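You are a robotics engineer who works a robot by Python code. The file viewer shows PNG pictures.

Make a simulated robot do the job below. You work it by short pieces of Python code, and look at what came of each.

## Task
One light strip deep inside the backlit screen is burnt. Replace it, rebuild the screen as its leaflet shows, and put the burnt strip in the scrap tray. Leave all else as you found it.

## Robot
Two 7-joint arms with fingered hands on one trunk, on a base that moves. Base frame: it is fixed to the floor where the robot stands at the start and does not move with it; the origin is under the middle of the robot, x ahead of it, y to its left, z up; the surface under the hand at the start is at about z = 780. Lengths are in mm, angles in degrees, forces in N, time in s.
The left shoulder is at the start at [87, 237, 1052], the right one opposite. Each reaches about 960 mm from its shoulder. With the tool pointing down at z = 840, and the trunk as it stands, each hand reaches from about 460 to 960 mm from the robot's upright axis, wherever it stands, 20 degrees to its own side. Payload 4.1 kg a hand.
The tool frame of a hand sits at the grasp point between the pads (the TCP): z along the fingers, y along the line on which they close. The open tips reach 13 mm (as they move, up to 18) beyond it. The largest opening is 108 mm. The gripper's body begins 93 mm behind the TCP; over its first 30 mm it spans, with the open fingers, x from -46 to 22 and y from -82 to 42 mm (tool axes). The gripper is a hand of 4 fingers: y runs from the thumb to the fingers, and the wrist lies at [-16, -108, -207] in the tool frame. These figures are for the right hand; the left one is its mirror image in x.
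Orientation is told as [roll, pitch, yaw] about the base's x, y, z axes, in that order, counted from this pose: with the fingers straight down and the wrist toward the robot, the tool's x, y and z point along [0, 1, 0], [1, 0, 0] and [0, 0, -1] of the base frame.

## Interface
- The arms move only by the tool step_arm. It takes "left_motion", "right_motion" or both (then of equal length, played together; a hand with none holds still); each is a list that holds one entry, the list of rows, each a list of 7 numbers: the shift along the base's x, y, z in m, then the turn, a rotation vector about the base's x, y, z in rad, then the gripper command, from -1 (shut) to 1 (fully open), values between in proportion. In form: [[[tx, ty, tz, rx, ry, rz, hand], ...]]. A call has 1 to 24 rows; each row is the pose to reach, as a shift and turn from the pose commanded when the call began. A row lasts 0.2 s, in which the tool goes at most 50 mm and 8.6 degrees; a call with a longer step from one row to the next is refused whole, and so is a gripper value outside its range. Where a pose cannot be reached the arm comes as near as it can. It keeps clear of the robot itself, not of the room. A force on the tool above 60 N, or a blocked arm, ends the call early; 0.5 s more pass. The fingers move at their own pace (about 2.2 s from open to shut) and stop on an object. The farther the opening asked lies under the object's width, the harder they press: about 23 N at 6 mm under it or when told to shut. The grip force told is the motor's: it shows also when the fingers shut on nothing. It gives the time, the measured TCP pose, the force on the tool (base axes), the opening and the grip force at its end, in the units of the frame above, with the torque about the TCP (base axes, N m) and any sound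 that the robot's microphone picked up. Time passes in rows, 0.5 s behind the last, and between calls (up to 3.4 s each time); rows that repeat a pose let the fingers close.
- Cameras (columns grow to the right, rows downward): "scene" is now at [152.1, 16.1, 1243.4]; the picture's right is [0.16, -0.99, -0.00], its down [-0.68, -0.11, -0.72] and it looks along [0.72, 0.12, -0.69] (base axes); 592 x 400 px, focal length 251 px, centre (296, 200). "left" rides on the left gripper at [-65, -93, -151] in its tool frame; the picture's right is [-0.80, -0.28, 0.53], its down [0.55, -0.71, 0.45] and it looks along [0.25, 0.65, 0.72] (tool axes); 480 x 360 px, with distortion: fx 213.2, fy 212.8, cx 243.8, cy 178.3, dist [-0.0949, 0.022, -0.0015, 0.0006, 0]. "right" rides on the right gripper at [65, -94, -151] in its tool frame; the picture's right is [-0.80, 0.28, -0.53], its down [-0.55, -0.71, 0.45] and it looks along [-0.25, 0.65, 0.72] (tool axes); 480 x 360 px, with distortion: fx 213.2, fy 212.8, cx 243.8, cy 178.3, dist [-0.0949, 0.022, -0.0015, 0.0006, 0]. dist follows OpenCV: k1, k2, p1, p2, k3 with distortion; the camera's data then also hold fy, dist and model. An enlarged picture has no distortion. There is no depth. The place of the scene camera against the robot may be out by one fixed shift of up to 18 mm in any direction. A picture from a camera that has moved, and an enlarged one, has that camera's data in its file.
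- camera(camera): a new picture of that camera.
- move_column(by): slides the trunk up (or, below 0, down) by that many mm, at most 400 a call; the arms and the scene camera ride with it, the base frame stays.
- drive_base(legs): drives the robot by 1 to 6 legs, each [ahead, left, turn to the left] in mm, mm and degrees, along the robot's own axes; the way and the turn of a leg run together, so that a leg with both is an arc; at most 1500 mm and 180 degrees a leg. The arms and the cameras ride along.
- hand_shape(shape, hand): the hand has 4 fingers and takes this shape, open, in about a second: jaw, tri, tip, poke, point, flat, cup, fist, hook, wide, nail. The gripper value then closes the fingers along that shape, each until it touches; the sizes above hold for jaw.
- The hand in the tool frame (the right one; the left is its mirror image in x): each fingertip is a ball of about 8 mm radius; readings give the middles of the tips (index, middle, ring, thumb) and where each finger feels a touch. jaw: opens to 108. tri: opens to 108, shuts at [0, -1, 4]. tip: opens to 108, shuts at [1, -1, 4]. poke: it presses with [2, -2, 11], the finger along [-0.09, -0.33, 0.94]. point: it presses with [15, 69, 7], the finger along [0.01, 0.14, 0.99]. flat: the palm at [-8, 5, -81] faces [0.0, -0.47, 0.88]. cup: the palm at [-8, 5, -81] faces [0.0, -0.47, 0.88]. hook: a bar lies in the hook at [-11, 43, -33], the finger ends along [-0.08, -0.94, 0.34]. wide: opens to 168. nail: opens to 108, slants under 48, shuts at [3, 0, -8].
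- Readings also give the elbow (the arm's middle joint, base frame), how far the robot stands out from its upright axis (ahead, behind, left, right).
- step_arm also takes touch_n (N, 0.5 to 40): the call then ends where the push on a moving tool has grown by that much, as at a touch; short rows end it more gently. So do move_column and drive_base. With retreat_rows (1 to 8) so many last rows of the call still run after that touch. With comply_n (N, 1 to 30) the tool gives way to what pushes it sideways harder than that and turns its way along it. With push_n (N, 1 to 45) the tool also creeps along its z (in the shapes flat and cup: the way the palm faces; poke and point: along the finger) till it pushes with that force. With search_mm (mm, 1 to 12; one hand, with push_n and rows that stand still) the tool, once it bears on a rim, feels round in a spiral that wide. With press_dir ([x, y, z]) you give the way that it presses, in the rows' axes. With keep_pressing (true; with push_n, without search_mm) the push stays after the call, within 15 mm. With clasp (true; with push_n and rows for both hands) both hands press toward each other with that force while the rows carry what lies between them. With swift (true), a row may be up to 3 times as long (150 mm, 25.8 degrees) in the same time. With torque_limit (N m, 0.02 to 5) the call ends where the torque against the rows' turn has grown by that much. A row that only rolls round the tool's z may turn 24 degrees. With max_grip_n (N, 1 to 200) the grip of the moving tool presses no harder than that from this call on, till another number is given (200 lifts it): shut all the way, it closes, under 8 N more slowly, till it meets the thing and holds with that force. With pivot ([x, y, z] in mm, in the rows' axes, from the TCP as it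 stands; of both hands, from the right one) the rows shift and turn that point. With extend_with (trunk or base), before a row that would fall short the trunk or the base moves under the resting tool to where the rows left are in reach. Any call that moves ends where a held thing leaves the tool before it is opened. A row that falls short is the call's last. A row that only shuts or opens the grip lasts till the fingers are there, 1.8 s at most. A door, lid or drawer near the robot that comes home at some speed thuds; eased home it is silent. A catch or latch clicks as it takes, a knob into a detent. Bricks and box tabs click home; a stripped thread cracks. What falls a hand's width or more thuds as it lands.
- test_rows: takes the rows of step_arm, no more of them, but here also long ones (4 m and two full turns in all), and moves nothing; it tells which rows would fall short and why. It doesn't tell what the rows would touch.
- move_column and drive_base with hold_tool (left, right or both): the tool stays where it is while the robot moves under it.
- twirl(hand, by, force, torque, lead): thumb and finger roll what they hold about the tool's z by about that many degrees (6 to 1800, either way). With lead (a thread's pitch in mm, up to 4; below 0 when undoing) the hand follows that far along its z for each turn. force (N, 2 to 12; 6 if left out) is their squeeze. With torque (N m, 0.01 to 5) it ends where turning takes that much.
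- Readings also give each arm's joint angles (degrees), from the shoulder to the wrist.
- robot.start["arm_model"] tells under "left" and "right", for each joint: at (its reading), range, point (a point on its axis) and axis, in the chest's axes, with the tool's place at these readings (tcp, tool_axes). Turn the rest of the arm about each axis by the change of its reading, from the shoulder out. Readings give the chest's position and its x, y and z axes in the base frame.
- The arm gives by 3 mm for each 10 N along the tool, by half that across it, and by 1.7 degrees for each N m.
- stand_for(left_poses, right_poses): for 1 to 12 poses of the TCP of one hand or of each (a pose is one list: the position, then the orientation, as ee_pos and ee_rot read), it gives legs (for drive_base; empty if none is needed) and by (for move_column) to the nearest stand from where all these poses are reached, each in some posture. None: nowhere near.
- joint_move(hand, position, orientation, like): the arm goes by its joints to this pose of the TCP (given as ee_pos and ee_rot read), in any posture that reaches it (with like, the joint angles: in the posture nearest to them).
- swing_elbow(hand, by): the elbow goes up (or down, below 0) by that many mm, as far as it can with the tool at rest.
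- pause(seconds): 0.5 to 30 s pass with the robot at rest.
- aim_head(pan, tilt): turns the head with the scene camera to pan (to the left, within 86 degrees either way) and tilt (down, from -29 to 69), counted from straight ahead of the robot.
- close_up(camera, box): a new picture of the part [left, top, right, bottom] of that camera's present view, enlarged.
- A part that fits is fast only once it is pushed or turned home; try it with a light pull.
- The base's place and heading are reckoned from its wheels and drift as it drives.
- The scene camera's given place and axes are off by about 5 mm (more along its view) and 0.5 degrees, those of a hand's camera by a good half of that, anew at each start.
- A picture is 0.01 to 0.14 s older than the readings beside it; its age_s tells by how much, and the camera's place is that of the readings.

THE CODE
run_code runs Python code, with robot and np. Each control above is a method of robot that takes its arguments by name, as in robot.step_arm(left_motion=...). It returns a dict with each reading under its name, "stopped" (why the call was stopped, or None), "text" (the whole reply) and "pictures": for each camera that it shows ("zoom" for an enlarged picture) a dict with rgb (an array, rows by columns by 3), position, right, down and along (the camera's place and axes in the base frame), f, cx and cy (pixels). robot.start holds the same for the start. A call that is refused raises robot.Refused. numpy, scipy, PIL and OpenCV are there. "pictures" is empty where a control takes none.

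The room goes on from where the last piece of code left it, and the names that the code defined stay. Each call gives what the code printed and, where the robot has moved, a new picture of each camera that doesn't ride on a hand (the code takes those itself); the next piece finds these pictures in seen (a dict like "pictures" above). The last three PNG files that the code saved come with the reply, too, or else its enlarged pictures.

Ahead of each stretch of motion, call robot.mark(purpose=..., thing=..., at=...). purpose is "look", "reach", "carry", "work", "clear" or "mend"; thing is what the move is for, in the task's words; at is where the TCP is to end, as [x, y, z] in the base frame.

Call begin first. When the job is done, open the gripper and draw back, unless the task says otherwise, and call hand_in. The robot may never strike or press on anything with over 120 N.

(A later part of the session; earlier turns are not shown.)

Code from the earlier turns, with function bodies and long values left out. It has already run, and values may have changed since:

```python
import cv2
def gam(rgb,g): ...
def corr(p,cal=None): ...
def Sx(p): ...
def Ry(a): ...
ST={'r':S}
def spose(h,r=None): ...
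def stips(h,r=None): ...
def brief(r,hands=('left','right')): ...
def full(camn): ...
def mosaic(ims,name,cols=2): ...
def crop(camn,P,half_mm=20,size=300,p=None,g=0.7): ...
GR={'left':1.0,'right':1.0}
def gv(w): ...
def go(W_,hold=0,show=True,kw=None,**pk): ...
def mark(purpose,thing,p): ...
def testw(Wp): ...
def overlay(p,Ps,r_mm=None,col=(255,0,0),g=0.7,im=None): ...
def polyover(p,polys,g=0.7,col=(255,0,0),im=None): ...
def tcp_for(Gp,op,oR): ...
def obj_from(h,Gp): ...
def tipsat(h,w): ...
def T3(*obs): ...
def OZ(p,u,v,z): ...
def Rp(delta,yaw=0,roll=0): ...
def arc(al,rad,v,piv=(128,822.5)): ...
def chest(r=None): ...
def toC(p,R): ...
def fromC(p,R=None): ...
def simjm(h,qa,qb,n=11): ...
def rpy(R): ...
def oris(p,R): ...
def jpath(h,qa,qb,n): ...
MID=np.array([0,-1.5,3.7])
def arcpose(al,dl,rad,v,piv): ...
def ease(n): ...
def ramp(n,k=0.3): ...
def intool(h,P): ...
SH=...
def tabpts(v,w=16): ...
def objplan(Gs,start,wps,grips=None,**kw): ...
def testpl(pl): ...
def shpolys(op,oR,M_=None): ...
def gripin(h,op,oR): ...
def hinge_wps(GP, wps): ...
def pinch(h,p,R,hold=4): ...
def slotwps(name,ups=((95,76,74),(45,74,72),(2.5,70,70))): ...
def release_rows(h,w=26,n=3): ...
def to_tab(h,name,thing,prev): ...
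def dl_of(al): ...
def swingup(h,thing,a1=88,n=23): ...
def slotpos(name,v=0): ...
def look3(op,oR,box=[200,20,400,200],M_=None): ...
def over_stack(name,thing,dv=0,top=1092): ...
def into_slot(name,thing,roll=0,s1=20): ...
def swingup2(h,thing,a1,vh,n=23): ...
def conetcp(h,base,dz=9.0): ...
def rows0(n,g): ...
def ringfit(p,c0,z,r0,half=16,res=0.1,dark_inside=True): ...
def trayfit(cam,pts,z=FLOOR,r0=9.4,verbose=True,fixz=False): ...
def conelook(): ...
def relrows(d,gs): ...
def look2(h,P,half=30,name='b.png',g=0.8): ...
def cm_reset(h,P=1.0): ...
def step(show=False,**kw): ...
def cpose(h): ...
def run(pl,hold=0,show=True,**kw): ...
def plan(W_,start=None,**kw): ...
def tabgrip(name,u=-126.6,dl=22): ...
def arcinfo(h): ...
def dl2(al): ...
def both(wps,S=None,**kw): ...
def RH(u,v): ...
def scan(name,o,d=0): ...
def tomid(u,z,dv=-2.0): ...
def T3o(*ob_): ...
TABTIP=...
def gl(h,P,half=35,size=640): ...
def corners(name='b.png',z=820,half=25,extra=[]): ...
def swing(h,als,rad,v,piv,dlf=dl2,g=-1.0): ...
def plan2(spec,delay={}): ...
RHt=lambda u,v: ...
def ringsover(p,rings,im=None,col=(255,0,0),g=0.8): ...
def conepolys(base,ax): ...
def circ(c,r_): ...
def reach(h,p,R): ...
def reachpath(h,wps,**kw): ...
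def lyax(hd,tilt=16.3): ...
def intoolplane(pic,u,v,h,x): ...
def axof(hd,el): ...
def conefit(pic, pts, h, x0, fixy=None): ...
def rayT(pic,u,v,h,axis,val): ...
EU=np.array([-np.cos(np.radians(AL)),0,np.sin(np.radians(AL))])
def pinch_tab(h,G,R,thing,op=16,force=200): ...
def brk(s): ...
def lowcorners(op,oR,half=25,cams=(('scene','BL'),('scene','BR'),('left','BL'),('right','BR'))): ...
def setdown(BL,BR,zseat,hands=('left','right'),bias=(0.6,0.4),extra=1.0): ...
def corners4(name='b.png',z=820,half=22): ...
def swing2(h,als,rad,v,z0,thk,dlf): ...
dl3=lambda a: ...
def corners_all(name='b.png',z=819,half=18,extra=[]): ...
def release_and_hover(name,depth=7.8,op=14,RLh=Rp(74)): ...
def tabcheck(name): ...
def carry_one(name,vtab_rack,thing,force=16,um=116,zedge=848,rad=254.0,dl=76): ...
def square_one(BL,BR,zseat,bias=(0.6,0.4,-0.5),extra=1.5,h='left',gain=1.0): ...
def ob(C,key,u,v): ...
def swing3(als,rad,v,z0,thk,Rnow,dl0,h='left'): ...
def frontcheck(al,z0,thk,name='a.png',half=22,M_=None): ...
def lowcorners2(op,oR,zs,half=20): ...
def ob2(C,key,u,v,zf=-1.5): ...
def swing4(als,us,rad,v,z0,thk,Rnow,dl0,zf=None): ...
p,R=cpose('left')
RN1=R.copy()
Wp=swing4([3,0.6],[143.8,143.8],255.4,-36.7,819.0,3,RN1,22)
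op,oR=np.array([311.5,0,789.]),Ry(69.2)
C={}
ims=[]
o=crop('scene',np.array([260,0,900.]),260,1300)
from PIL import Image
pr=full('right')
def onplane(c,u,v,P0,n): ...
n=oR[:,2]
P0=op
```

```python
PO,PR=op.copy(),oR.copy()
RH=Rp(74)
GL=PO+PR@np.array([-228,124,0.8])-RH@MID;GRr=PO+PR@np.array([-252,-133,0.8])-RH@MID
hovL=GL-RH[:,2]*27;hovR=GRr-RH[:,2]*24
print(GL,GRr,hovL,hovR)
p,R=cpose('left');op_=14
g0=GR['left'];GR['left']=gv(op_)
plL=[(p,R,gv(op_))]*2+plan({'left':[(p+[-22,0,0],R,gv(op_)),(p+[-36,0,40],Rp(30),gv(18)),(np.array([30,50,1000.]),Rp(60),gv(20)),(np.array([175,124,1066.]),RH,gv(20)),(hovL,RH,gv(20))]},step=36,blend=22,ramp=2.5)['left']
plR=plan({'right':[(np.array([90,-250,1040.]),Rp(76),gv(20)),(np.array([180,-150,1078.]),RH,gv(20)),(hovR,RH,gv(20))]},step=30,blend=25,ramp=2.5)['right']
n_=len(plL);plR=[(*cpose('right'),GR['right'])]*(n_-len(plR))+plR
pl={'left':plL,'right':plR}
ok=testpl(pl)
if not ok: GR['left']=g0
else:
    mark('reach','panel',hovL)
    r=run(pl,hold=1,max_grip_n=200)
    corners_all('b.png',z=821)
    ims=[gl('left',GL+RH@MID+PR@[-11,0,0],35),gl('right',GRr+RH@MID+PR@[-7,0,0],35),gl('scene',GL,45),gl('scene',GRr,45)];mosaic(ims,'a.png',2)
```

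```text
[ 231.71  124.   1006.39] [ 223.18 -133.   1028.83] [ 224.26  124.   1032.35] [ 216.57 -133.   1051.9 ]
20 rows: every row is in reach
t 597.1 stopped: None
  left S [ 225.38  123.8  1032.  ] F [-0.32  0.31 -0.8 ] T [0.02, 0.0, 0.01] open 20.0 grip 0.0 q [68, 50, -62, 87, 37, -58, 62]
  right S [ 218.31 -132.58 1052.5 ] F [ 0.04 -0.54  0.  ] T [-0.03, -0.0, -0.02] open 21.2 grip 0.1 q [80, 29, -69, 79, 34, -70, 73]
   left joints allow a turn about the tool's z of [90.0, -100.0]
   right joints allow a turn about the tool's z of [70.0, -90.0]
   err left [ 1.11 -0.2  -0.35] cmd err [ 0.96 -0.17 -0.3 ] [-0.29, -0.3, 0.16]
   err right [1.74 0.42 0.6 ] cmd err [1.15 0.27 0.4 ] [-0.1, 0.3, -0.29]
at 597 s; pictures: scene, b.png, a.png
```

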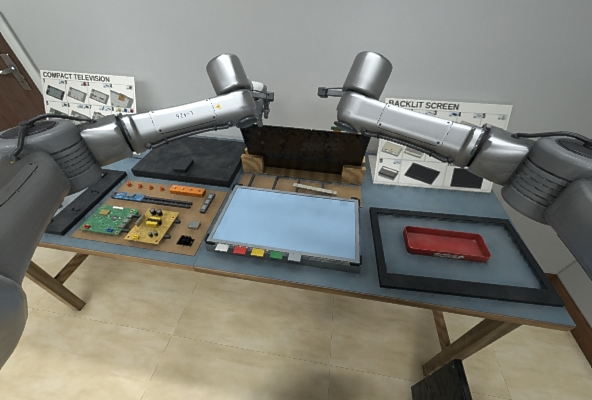

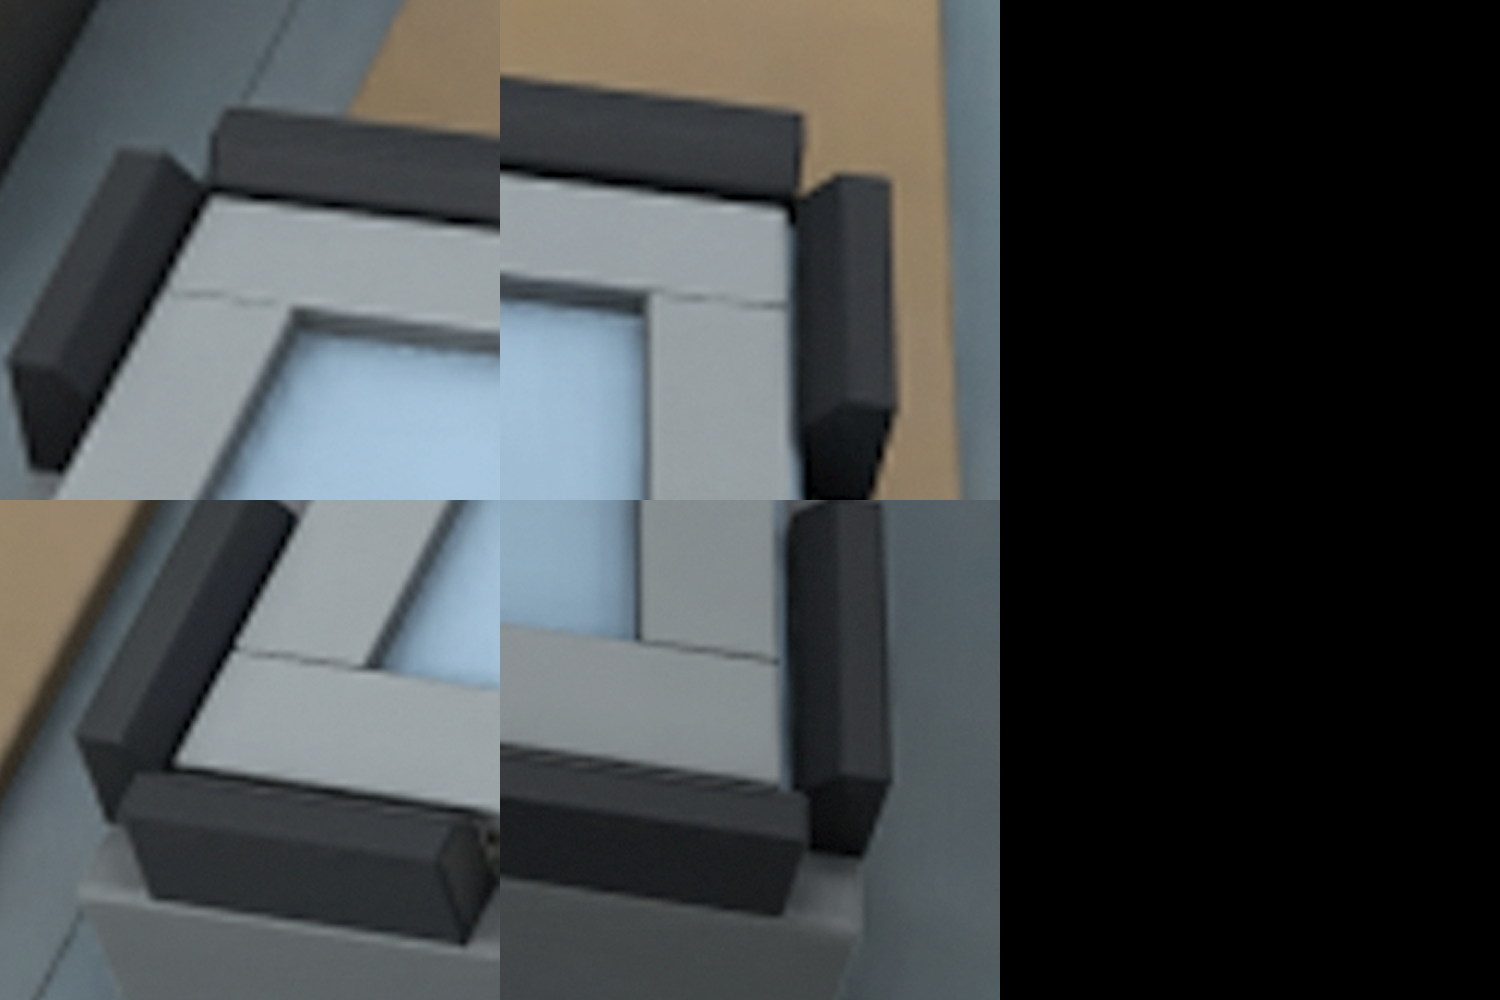

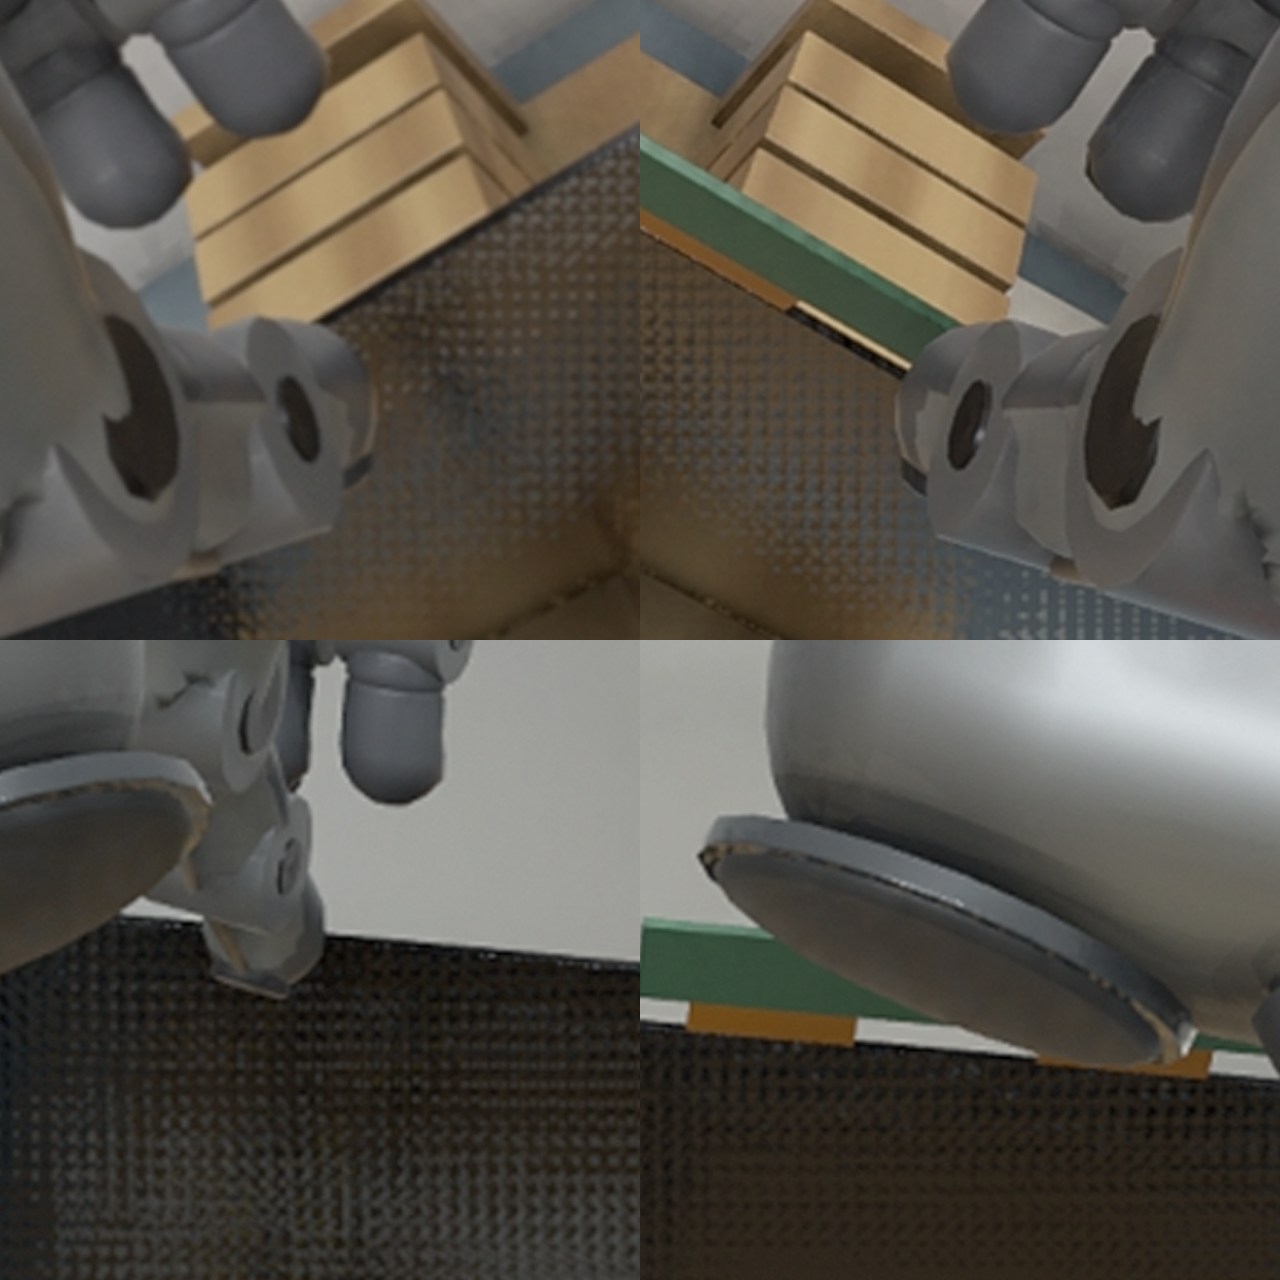

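```python
ims=[]
for P in ((140,207),(140,-202),(-94,207),(-94,-202)):
    o=crop('scene',np.array([*P,821.]),16,640)
    im=polyover(o,shpolys(np.array([143.4+0.6,2.5+0.4+0.7,822.]),np.eye(3)),g=0.7)
    ims.append(im)
mosaic(ims,'a.png',2)
o=crop('scene',np.array([-100,0,818.]),130,1400);Image.fromarray(gam(o['rgb'],0.7)[500:950]).save('b.png')
```

```text
at 597 s; pictures: a.png, b.png
```

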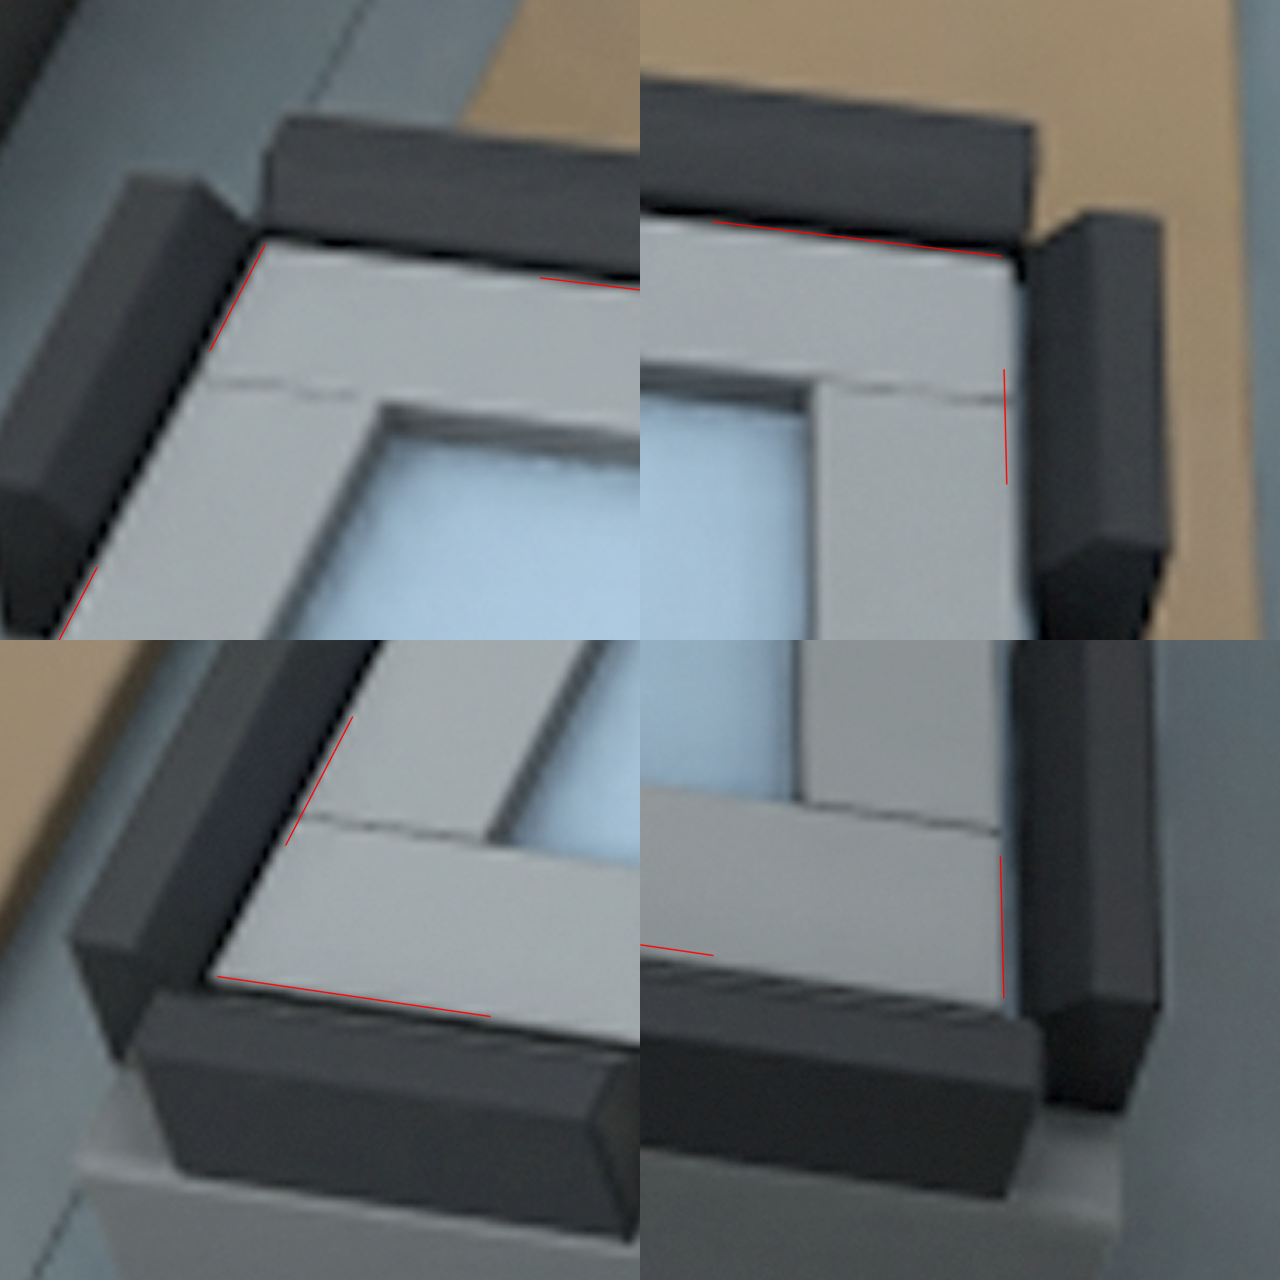

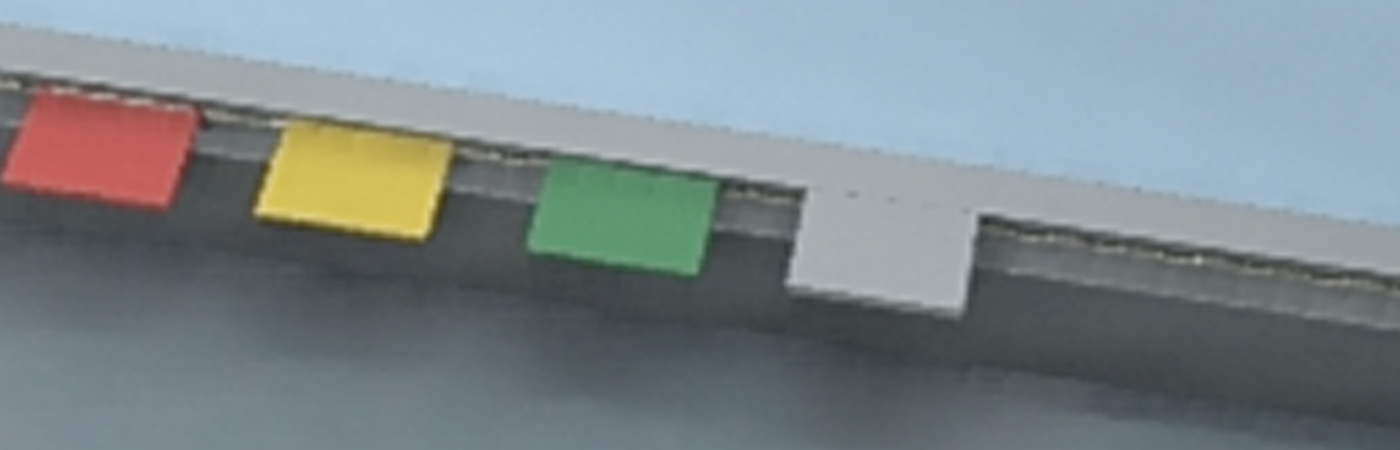

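```python
mark('reach','panel',GL)
r=go({'left':[(GL,RH,gv(16))],'right':[(GRr,RH,gv(16))]},step=12,hold=1)
ok=not r['stopped'] and all(np.linalg.norm(r[h+'_force'])<3 and not r.get(h+'_touch') for h in('left','right'))
print(ok)
if ok:
    r=step(False,left_motion=rows0(1,-1),right_motion=rows0(1,-1),max_grip_n=18);brief(r,('left','right'))
    for h in('left','right'): print(h,PR.T@(spose(h)[0]+spose(h)[1]@MID-PO),stips(h)[[0,1,3]])
    ims=[gl('left',GL+RH@MID,35),gl('right',GRr+RH@MID,35),gl('scene',GL,45),gl('scene',GRr,45)];mosaic(ims,'a.png',2)
```

```text
t 598.5 stopped: None
  left S [ 231.05  125.76 1005.8 ] F [ 0.16 -0.47 -0.3 ] T [0.01, 0.01, -0.01] open 15.7 grip 0.1 q [68, 49, -64, 84, 36, -56, 62]
  right S [ 223.7  -134.11 1027.6 ] F [ 0.35 -0.53 -0.2 ] T [0.01, 0.02, 0.02] open 16.9 grip 0.0 q [78, 29, -70, 77, 32, -67, 74]
   left joints allow a turn about the tool's z of [80.0, -100.0]
   right joints allow a turn about the tool's z of [70.0, -90.0]
   err left [-0.66  1.76 -0.59] cmd err [-0.31  0.83 -0.28] [0.1, 0.4, -0.03]
   err right [ 0.52 -1.11 -1.23] cmd err [ 0.21 -0.45 -0.5 ] [-0.1, -0.2, 0.41]
True
t 599.8 stopped: None
  left S [ 231.21  125.6  1005.8 ] F [-0.04  0.85  0.3 ] T [0.02, 0.0, -0.05] open 0.0 grip 18.2 q [68, 49, -64, 84, 36, -56, 62]
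  right S [ 223.8  -134.14 1027.5 ] F [ 0.07 -1.07  0.5 ] T [-0.03, -0.01, 0.03] open 0.1 grip 17.9 q [78, 29, -70, 77, 32, -67, 74]
   left_mean force [-0.12, 0.1, 0.15]
   left_touch [[-8.8, 0.7, 3.6], [9.6, 0.7, 4.8], None, [-1.1, -1.2, 2.6]]
   right_mean force [-0.29, -0.28, 0.06]
   right_touch [[9.3, -0.5, 4.8], [-9.4, 0.4, 4.8], None, [0.3, -1.6, 3.2]]
   left joints allow a turn about the tool's z of [80.0, -100.0]
   right joints allow a turn about the tool's z of [70.0, -90.0]
left [-227.63  125.61    0.1 ] [[ 237.38  116.1  1003.36]
 [ 238.15  136.   1004.02]
 [ 225.26  125.41 1001.44]]
right [-250.53 -134.15    0.91] [[ 230.59 -125.8  1025.41]
 [ 229.75 -143.2  1025.17]
 [ 216.64 -133.3  1023.44]]
at 600 s; pictures: scene, a.png
```

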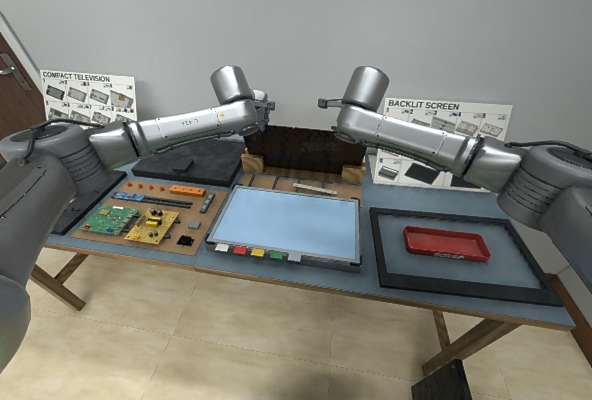

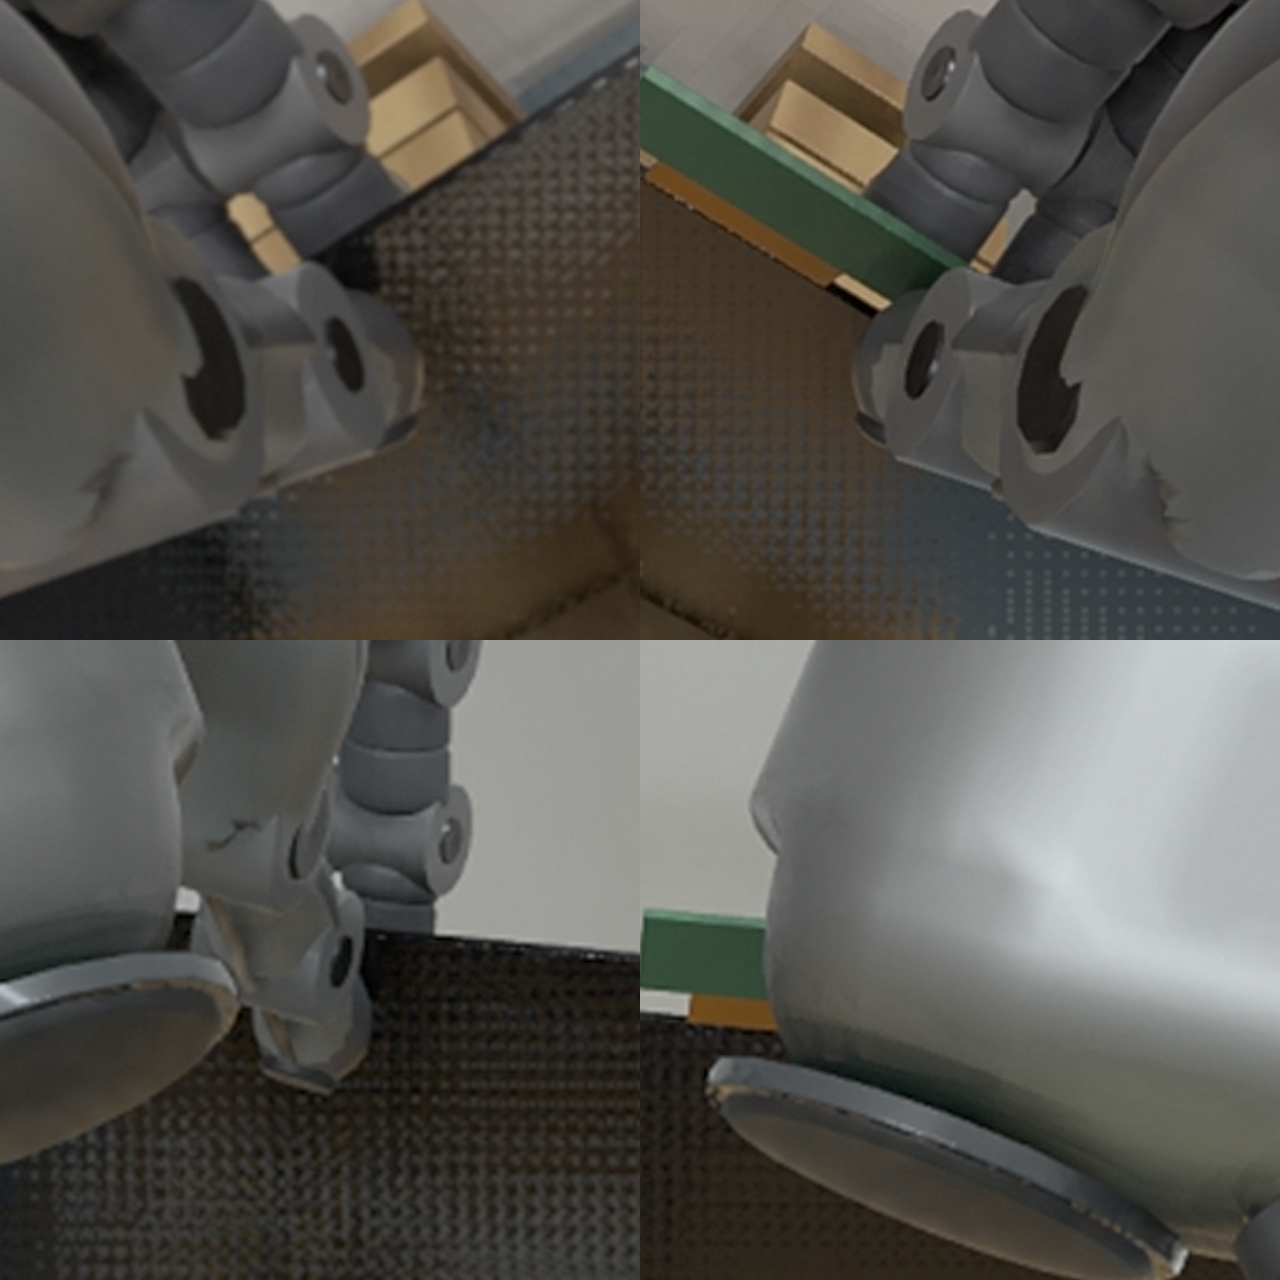

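```python
GP={h:PR.T@(cpose(h)[0]+cpose(h)[1]@MID-PO) for h in('left','right')};print(GP)
def pwp(org,al,dl,GP=None):
    GP=GP or globals()['GP'];R=Rp(dl)
    return {h:(np.array(org,float)+Ry(al)@GP[h]-R@MID,R,-1.0) for h in GP}
def pplan(lst,**kw):
    ws=[pwp(*l) for l in lst]
    return plan({h:[w[h] for w in ws] for h in ws[0]},**kw)
lst=[((311.5,0,790),76,74),((310,0,796),82.6,74),((300,0,830),86,74),((296,0,888),87.5,74),((250,3,900),87.5,75),((146,5.6,885),87.5,76),((137,5.6,837),87.5,76)]
pl=pplan(lst,step=22,blend=22,ramp=3.5)
print(testpl(pl));print([np.round(w[0]).tolist() for w in pl['right']])
```

```text
{'left': array([-227.79,  125.09,    0.29]), 'right': array([-251.17, -133.67,    0.86])}
19 rows: every row is in reach
True
[[227.0, -134.0, 1029.0], [236.0, -134.0, 1032.0], [251.0, -134.0, 1038.0], [270.0, -134.0, 1046.0], [281.0, -134.0, 1064.0], [283.0, -134.0, 1086.0], [285.0, -134.0, 1108.0], [285.0, -134.0, 1129.0], [272.0, -133.0, 1146.0], [251.0, -131.0, 1152.0], [230.0, -130.0, 1153.0], [208.0, -130.0, 1150.0], [186.0, -129.0, 1147.0], [165.0, -129.0, 1144.0], [144.0, -128.0, 1138.0], [133.0, -128.0, 1121.0], [130.0, -128.0, 1105.0], [128.0, -128.0, 1095.0], [127.0, -128.0, 1092.0]]
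at 600 s; pictures: scene
```

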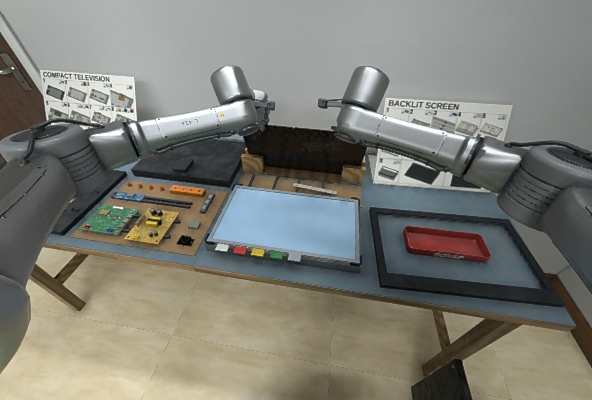

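```python
mark('carry','panel',pl['right'][-1][0])
r=run(pl,hold=3)
SHP={k:v.copy() for k,v in SH.items()}
def hangP(al):
    ml,mr=[spose(h)[0]+spose(h)[1]@MID for h in('left','right')]
    R=Ry(al);return ((ml-R@GP['left'])+(mr-R@GP['right']))/2+R@np.array([1.4,-3.1,0]),R
op,oR=hangP(87.5);print(op)
C=lowcorners2(op,oR,822)
```

```text
t 604.7 stopped: None
  left S [ 126.58  130.21 1069.1 ] F [ 1.15  1.94 -2.2 ] T [-0.01, 0.01, -0.09] open 0.0 grip 18.1 q [68, 62, -62, 109, 41, -68, 69]
  right S [ 126.58 -127.4  1091.8 ] F [-0.08 -1.87 -1.7 ] T [-0.1, 0.02, 0.06] open 0.1 grip 17.4 q [81, 36, -67, 100, 38, -84, 80]
   left_mean force [-0.54, 2.01, -1.93]
   left_touch [[-9.4, 0.7, 2.4], [11.2, 1.6, 2.7], None, [-0.7, -0.8, 4.2]]
   right_mean force [0.51, -1.78, -1.54]
   right_touch [[9.0, 0.4, 2.0], [-11.8, -0.2, 3.3], None, [0.5, -2.3, 3.3]]
   left joints allow a turn about the tool's z of [210.0, -120.0]
   right joints allow a turn about the tool's z of [120.0, -140.0]
   err left [-1.33 -0.48  0.57] cmd err [-0.08 -0.03  0.03] [-0.1, -0.1, 0.02]
   err right [-0.88  0.67 -0.13] cmd err [-0.1   0.08 -0.01] [0.19, 0.0, 0.09]
[135.96   2.59 835.82]
at 605 s; pictures: scene, b.png
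```

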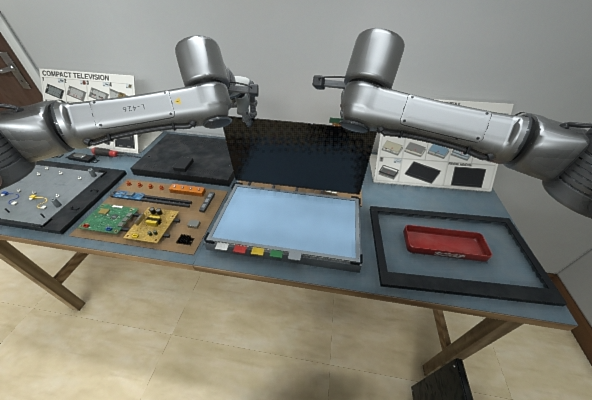

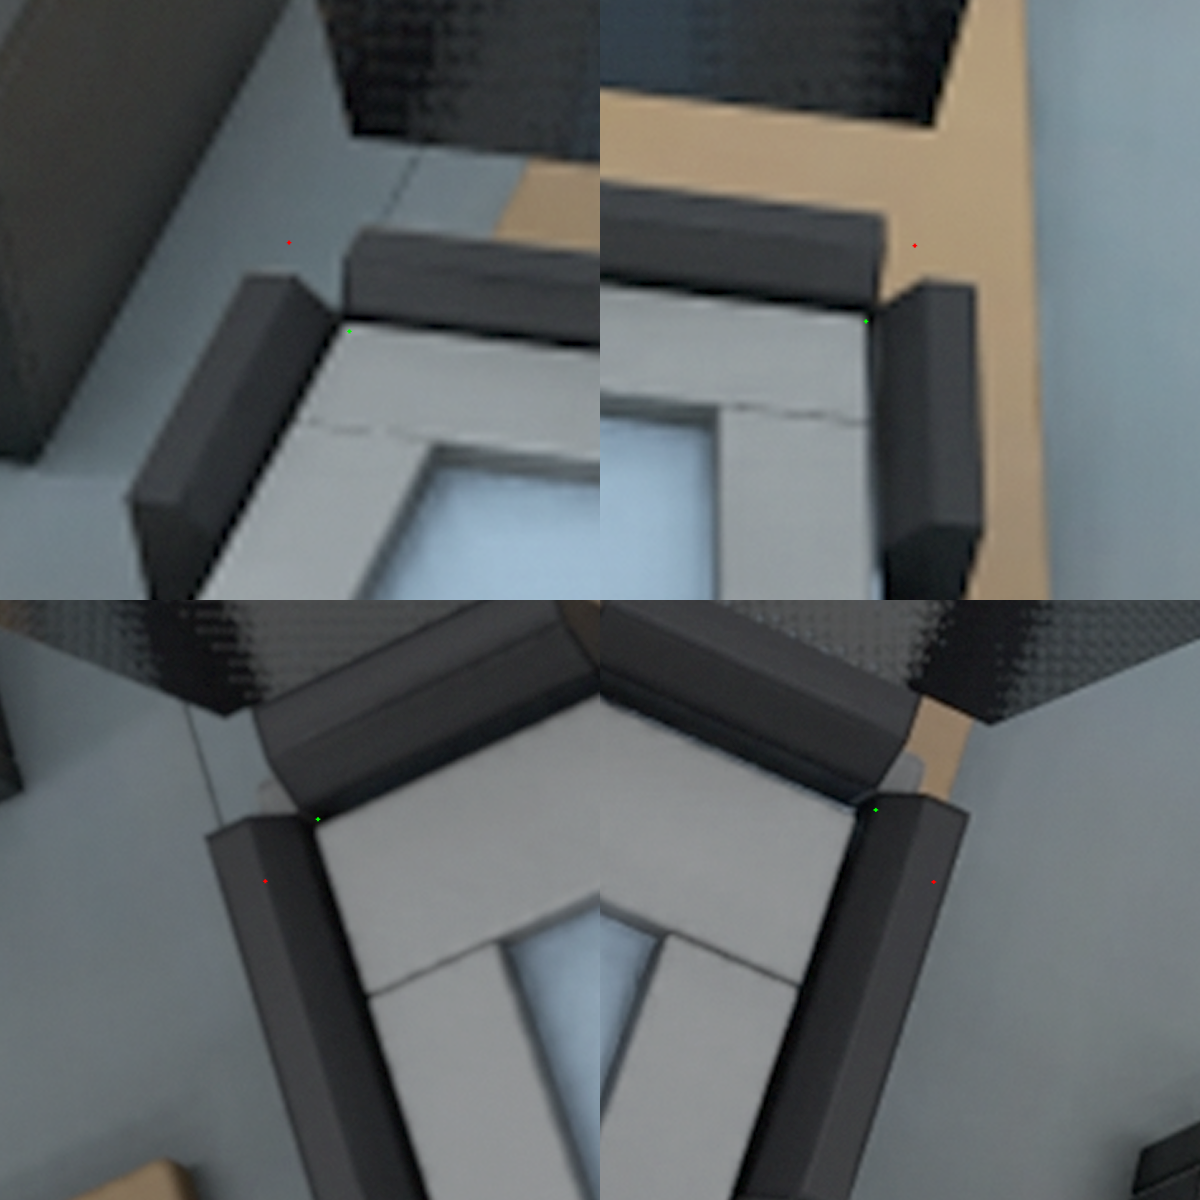

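```python
BL,e1=T3o((C['sceneBL'],353,135+8),(C['leftBL'],224+1,716-8))
BR,e2=T3o((C['sceneBR'],934,127+5),(C['rightBR'],991+19,724-7))
print(BL,e1,BR,e2,np.linalg.norm(BL-BR))
for h in('left','right'):
    m=spose(h)[0]+spose(h)[1]@MID;k=(m[1]-BR[1])/(BL[1]-BR[1]);e=BR+(BL-BR)*k
    print(h,m,e,np.linalg.norm(m-e),np.degrees(np.arctan2(m[2]-e[2],e[0]-m[0])))
```

```text
[146.19 209.09 836.22] [0.0, 0.0] [ 146.11 -206.17  837.06] [0.0, 0.0] 415.2582815019883
left [ 126.03  130.2  1065.15] [146.18 130.2  836.38] 229.65320781100846 84.96639837096532
right [ 126.02 -127.39 1087.85] [ 146.12 -127.39  836.9 ] 251.75136270986178 85.41920703844113
at 605 s; pictures: none, as the robot has not moved
```

```python
Wp={}
for h,ez in(('left',836.38),('right',836.9)):
    m=spose(h)[0];c,R=cpose(h)
    base=np.array([m[0],c[1]+((spose('left')[0][1]+spose('right')[0][1])-(cpose('left')[0][1]+cpose('right')[0][1]))/2,m[2]])
    Wp[h]=[(base+d,R,-1.0) for d in([-6.5,1.0,830-ez],[-5.8,1.0,824.5-ez],[-3.6,1.0,821.7-ez])]
mark('carry','panel',Wp['right'][-1][0])
r=go(Wp,step=5,blend=3,hold=2,kw=dict(touch_n=6))
corners4(z=823)
```

```text
t 606.8 stopped: None
  left S [ 122.9  131.5 1053.1] F [ 0.01  1.68 -1.8 ] T [-0.01, 0.01, -0.09] open 0.0 grip 17.5 q [66, 62, -62, 110, 40, -68, 70]
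  right S [ 123.22 -126.74 1077.6 ] F [ 0.17 -0.79 -0.1 ] T [-0.02, 0.01, 0.08] open 0.1 grip 18.2 q [80, 36, -67, 101, 36, -84, 81]
   left_mean force [-0.53, 1.07, -2.32]
   left_touch [[-8.4, 0.1, 3.6], [9.5, -0.6, 2.9], None, [-1.1, -1.5, 4.8]]
   right_mean force [0.57, -1.11, -0.44]
   right_touch [[9.2, -0.2, 2.7], [-10.2, 0.0, 2.6], None, [0.4, -1.5, 3.1]]
   left joints allow a turn about the tool's z of [210.0, -120.0]
   right joints allow a turn about the tool's z of [120.0, -140.0]
   err left [-0.08 -0.23 -1.32] cmd err [-0.01 -0.03 -0.18] [0.0, 0.0, 0.1]
   err right [0.24 0.18 1.  ] cmd err [0.08 0.06 0.33] [-0.0, -0.0, -0.1]
at 607 s; pictures: scene, b.png
```

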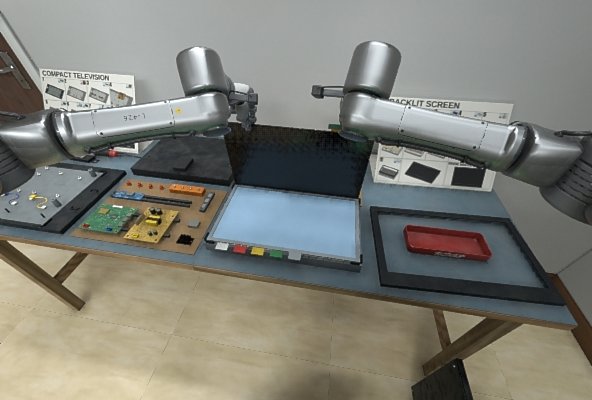

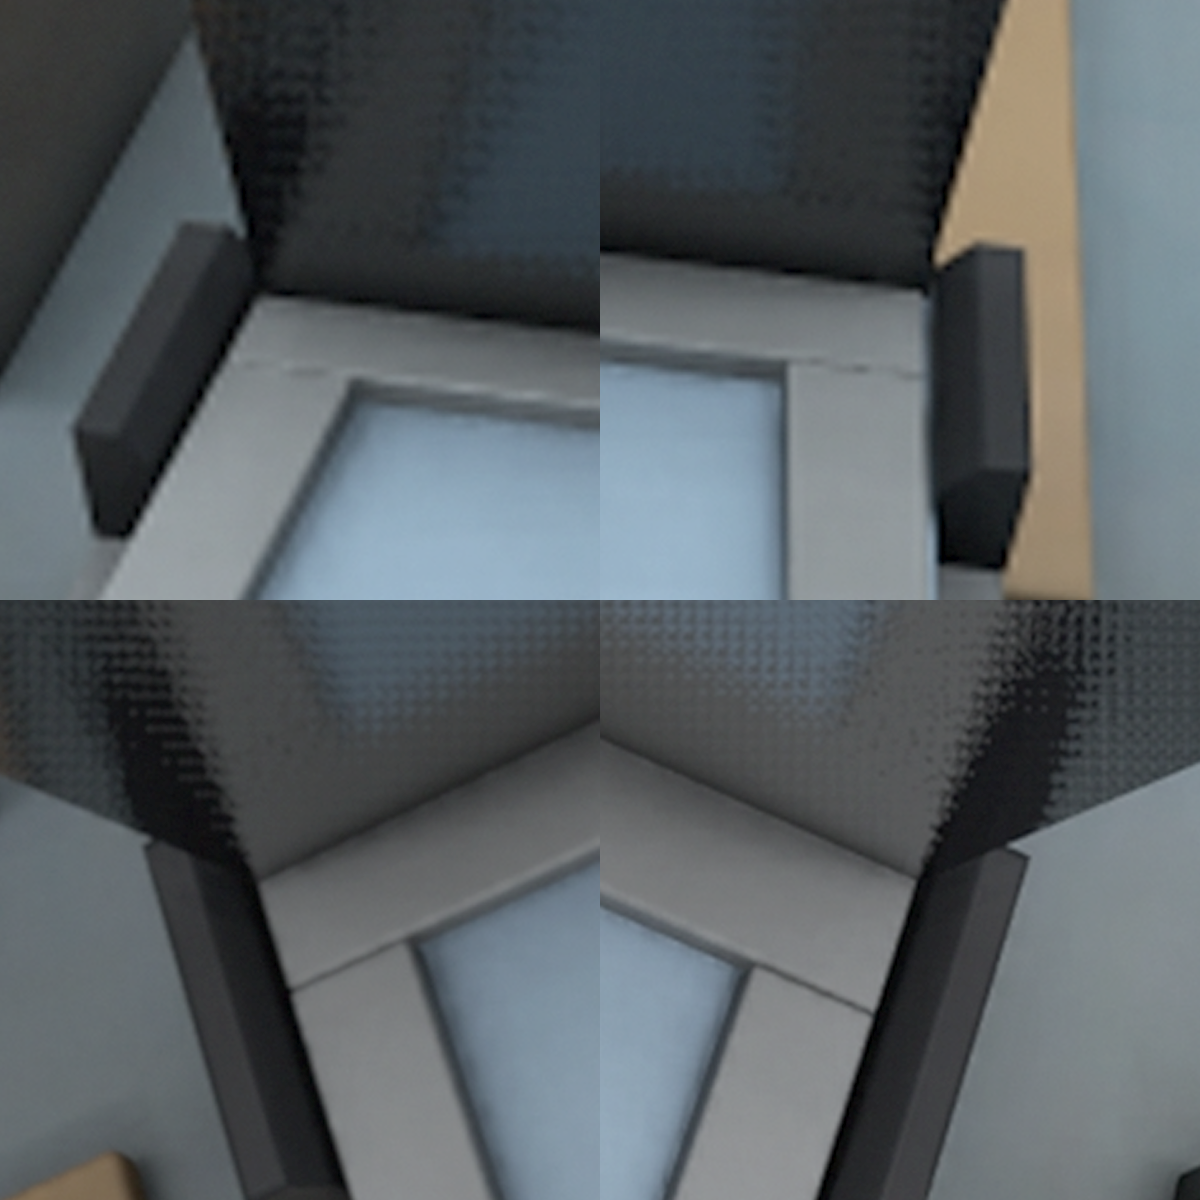

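```python
C={};ims=[]
for i,(cam,s) in enumerate((('scene',1),('scene',-1),('left',1),('right',-1))):
    P=np.array([141,2.5+s*207.6,822.]);o=crop(cam,P,12,700);o['off']=((i%2)*700,(i//2)*700);C[i]=o
    ims.append(overlay(o,[[131.4,210.6 if s>0 else -204.4,822]],g=0.5,col=(0,255,0)))
mosaic(ims,'b.png',2)
print(ST['r']['left_mean force'],ST['r']['right_mean force'])
```

```text
[-0.53, 1.07, -2.32] [0.57, -1.11, -0.44]
at 607 s; pictures: b.png
```

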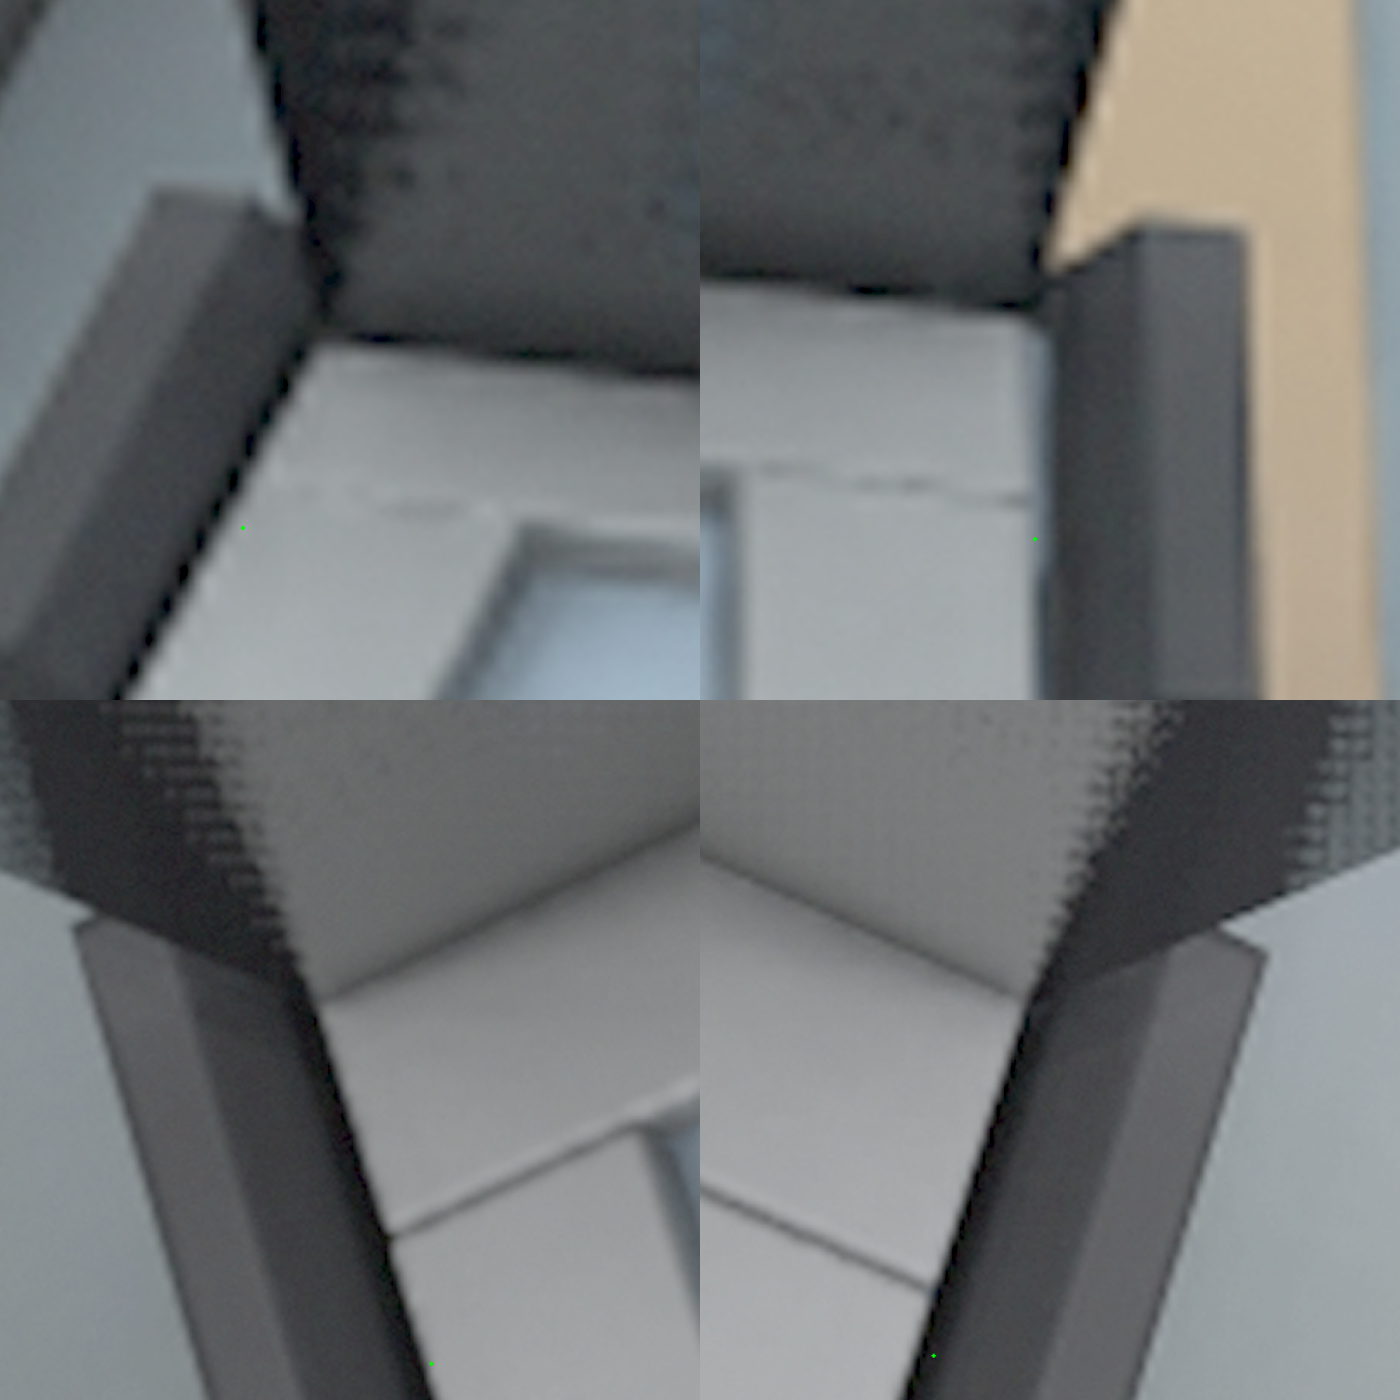

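```python
nz=np.array([0,0,1.])
for k,nm,(u,v),z in((0,'seam',(268,483),822),(1,'seam',(1030,500),822),(2,'seam',(392,1240),822),(3,'seam',(930,1290),822),
   (0,'edge',(322,343),822),(1,'edge',(1022,316),822),(2,'edge',(322,1005),822),(3,'edge',(1020,1003),822),
   (0,'brk outer far',(155,188),825),(1,'brk',(1245,228),825),(2,'brk',(74,935),825),(3,'brk',(1268,960),825)):
    print(k,nm,onplane(C[k],u,v,[0,0,z],nz))
print(T3o((C[0],322,343),(C[2],322,1005)),T3o((C[0],268,483),(C[2],392,1240)),T3o((C[0],155,188),(C[2],74,935)))
print(T3o((C[1],1022,316),(C[3],1020,1003)),T3o((C[1],1030,500),(C[3],930,1290)),T3o((C[1],1245,228),(C[3],1268,960)))
```

```text
0 seam [133.78 210.51 822.  ]
1 seam [ 133.31 -204.29  822.  ]
2 seam [135.21 210.65 822.  ]
3 seam [ 133.08 -203.58  822.  ]
0 edge [141.18 211.16 822.  ]
1 edge [ 142.56 -204.18  822.  ]
2 edge [142.64 210.61 822.  ]
3 edge [ 141.92 -203.54  822.  ]
0 brk outer far [144.72 217.88 825.  ]
1 brk [ 145.07 -211.22  825.  ]
2 brk [146.76 217.53 825.  ]
3 brk [ 145.11 -210.65  825.  ]
(array([143.48, 211.88, 819.87]), [0.4, 0.4]) (array([135.99, 211.53, 819.98]), [0.1, 0.1]) (array([148.01, 219.17, 822.01]), [0.3, 0.3])
(array([ 141.89, -203.76,  822.39]), [0.4, 0.4]) (array([ 133.24, -203.99,  821.87]), [0.3, 0.3]) (array([ 145.36, -211.07,  824.59]), [0.2, 0.2])
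at 607 s; pictures: none, as the robot has not moved
```

```python
S0={h:cpose(h) for h in('left','right')}
RAD={'left':229.3,'right':251.8};U0={'left':141.1,'right':142.1}
M0={h:S0[h][0]+S0[h][1]@MID for h in S0}
A0={h:np.degrees(np.arccos((U0[h]-M0[h][0])/RAD[h])) for h in S0}
Z0={h:M0[h][2]-RAD[h]*np.sin(np.radians(A0[h])) for h in S0};print(M0,A0,Z0)
def parc(h,a,upiv,zp=822.0,v=None):
    R=Rp(dl3(a));m=arc(a,RAD[h],M0[h][1] if v is None else v,(upiv,zp))+0.8*Ry(a)[:,2]
    return (m-R@MID,R,-1.0)
als=[80,72,64,56,48,40,32,25];k_=[0,0,0,0,0,0.4,0.8,1.0]
Wp={h:[parc(h,a,U0[h]-0.8+(143.6-U0[h]+0.8)*k,zp=821.8) for a,k in zip(als,k_)] for h in S0}
pl=plan(Wp,step=20,blend=6,ramp=3)
print(testpl(pl))
for h in Wp: print([np.round(w[0],1).tolist() for w in Wp[h]])
testw({'right':[parc('right',a,143.6) for a in(70,50,30,20,10,1)]})
```

```text
{'left': array([ 122.42,  131.69, 1050.29]), 'right': array([ 122.5 , -126.85, 1072.98])} {'left': np.float64(85.32598513846101), 'right': np.float64(85.53513721925954)} {'left': np.float64(821.7533798844609), 'right': np.float64(821.9450919644788)}
17 rows: every row is in reach
True
[[101.7, 131.7, 1051.7], [70.4, 131.7, 1044.1], [40.2, 131.7, 1032.2], [12.0, 131.7, 1016.3], [-13.8, 131.7, 996.5], [-35.3, 131.7, 973.4], [-53.3, 131.7, 947.3], [-66.5, 131.7, 922.4]]
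[[98.8, -126.9, 1073.9], [64.4, -126.9, 1065.5], [31.4, -126.9, 1052.5], [0.4, -126.9, 1034.9], [-27.9, -126.9, 1013.2], [-51.9, -126.9, 987.8], [-72.2, -126.9, 959.2], [-86.9, -126.9, 932.0]]
every row is in reach
right fingertips at the last pose, as now bent (base frame): [[555.0, -55.0, 832.0], [562.0, -73.0, 832.0], [498.0, -111.0, 851.0], [553.0, -64.0, 821.0]]
at 607 s; pictures: scene
```

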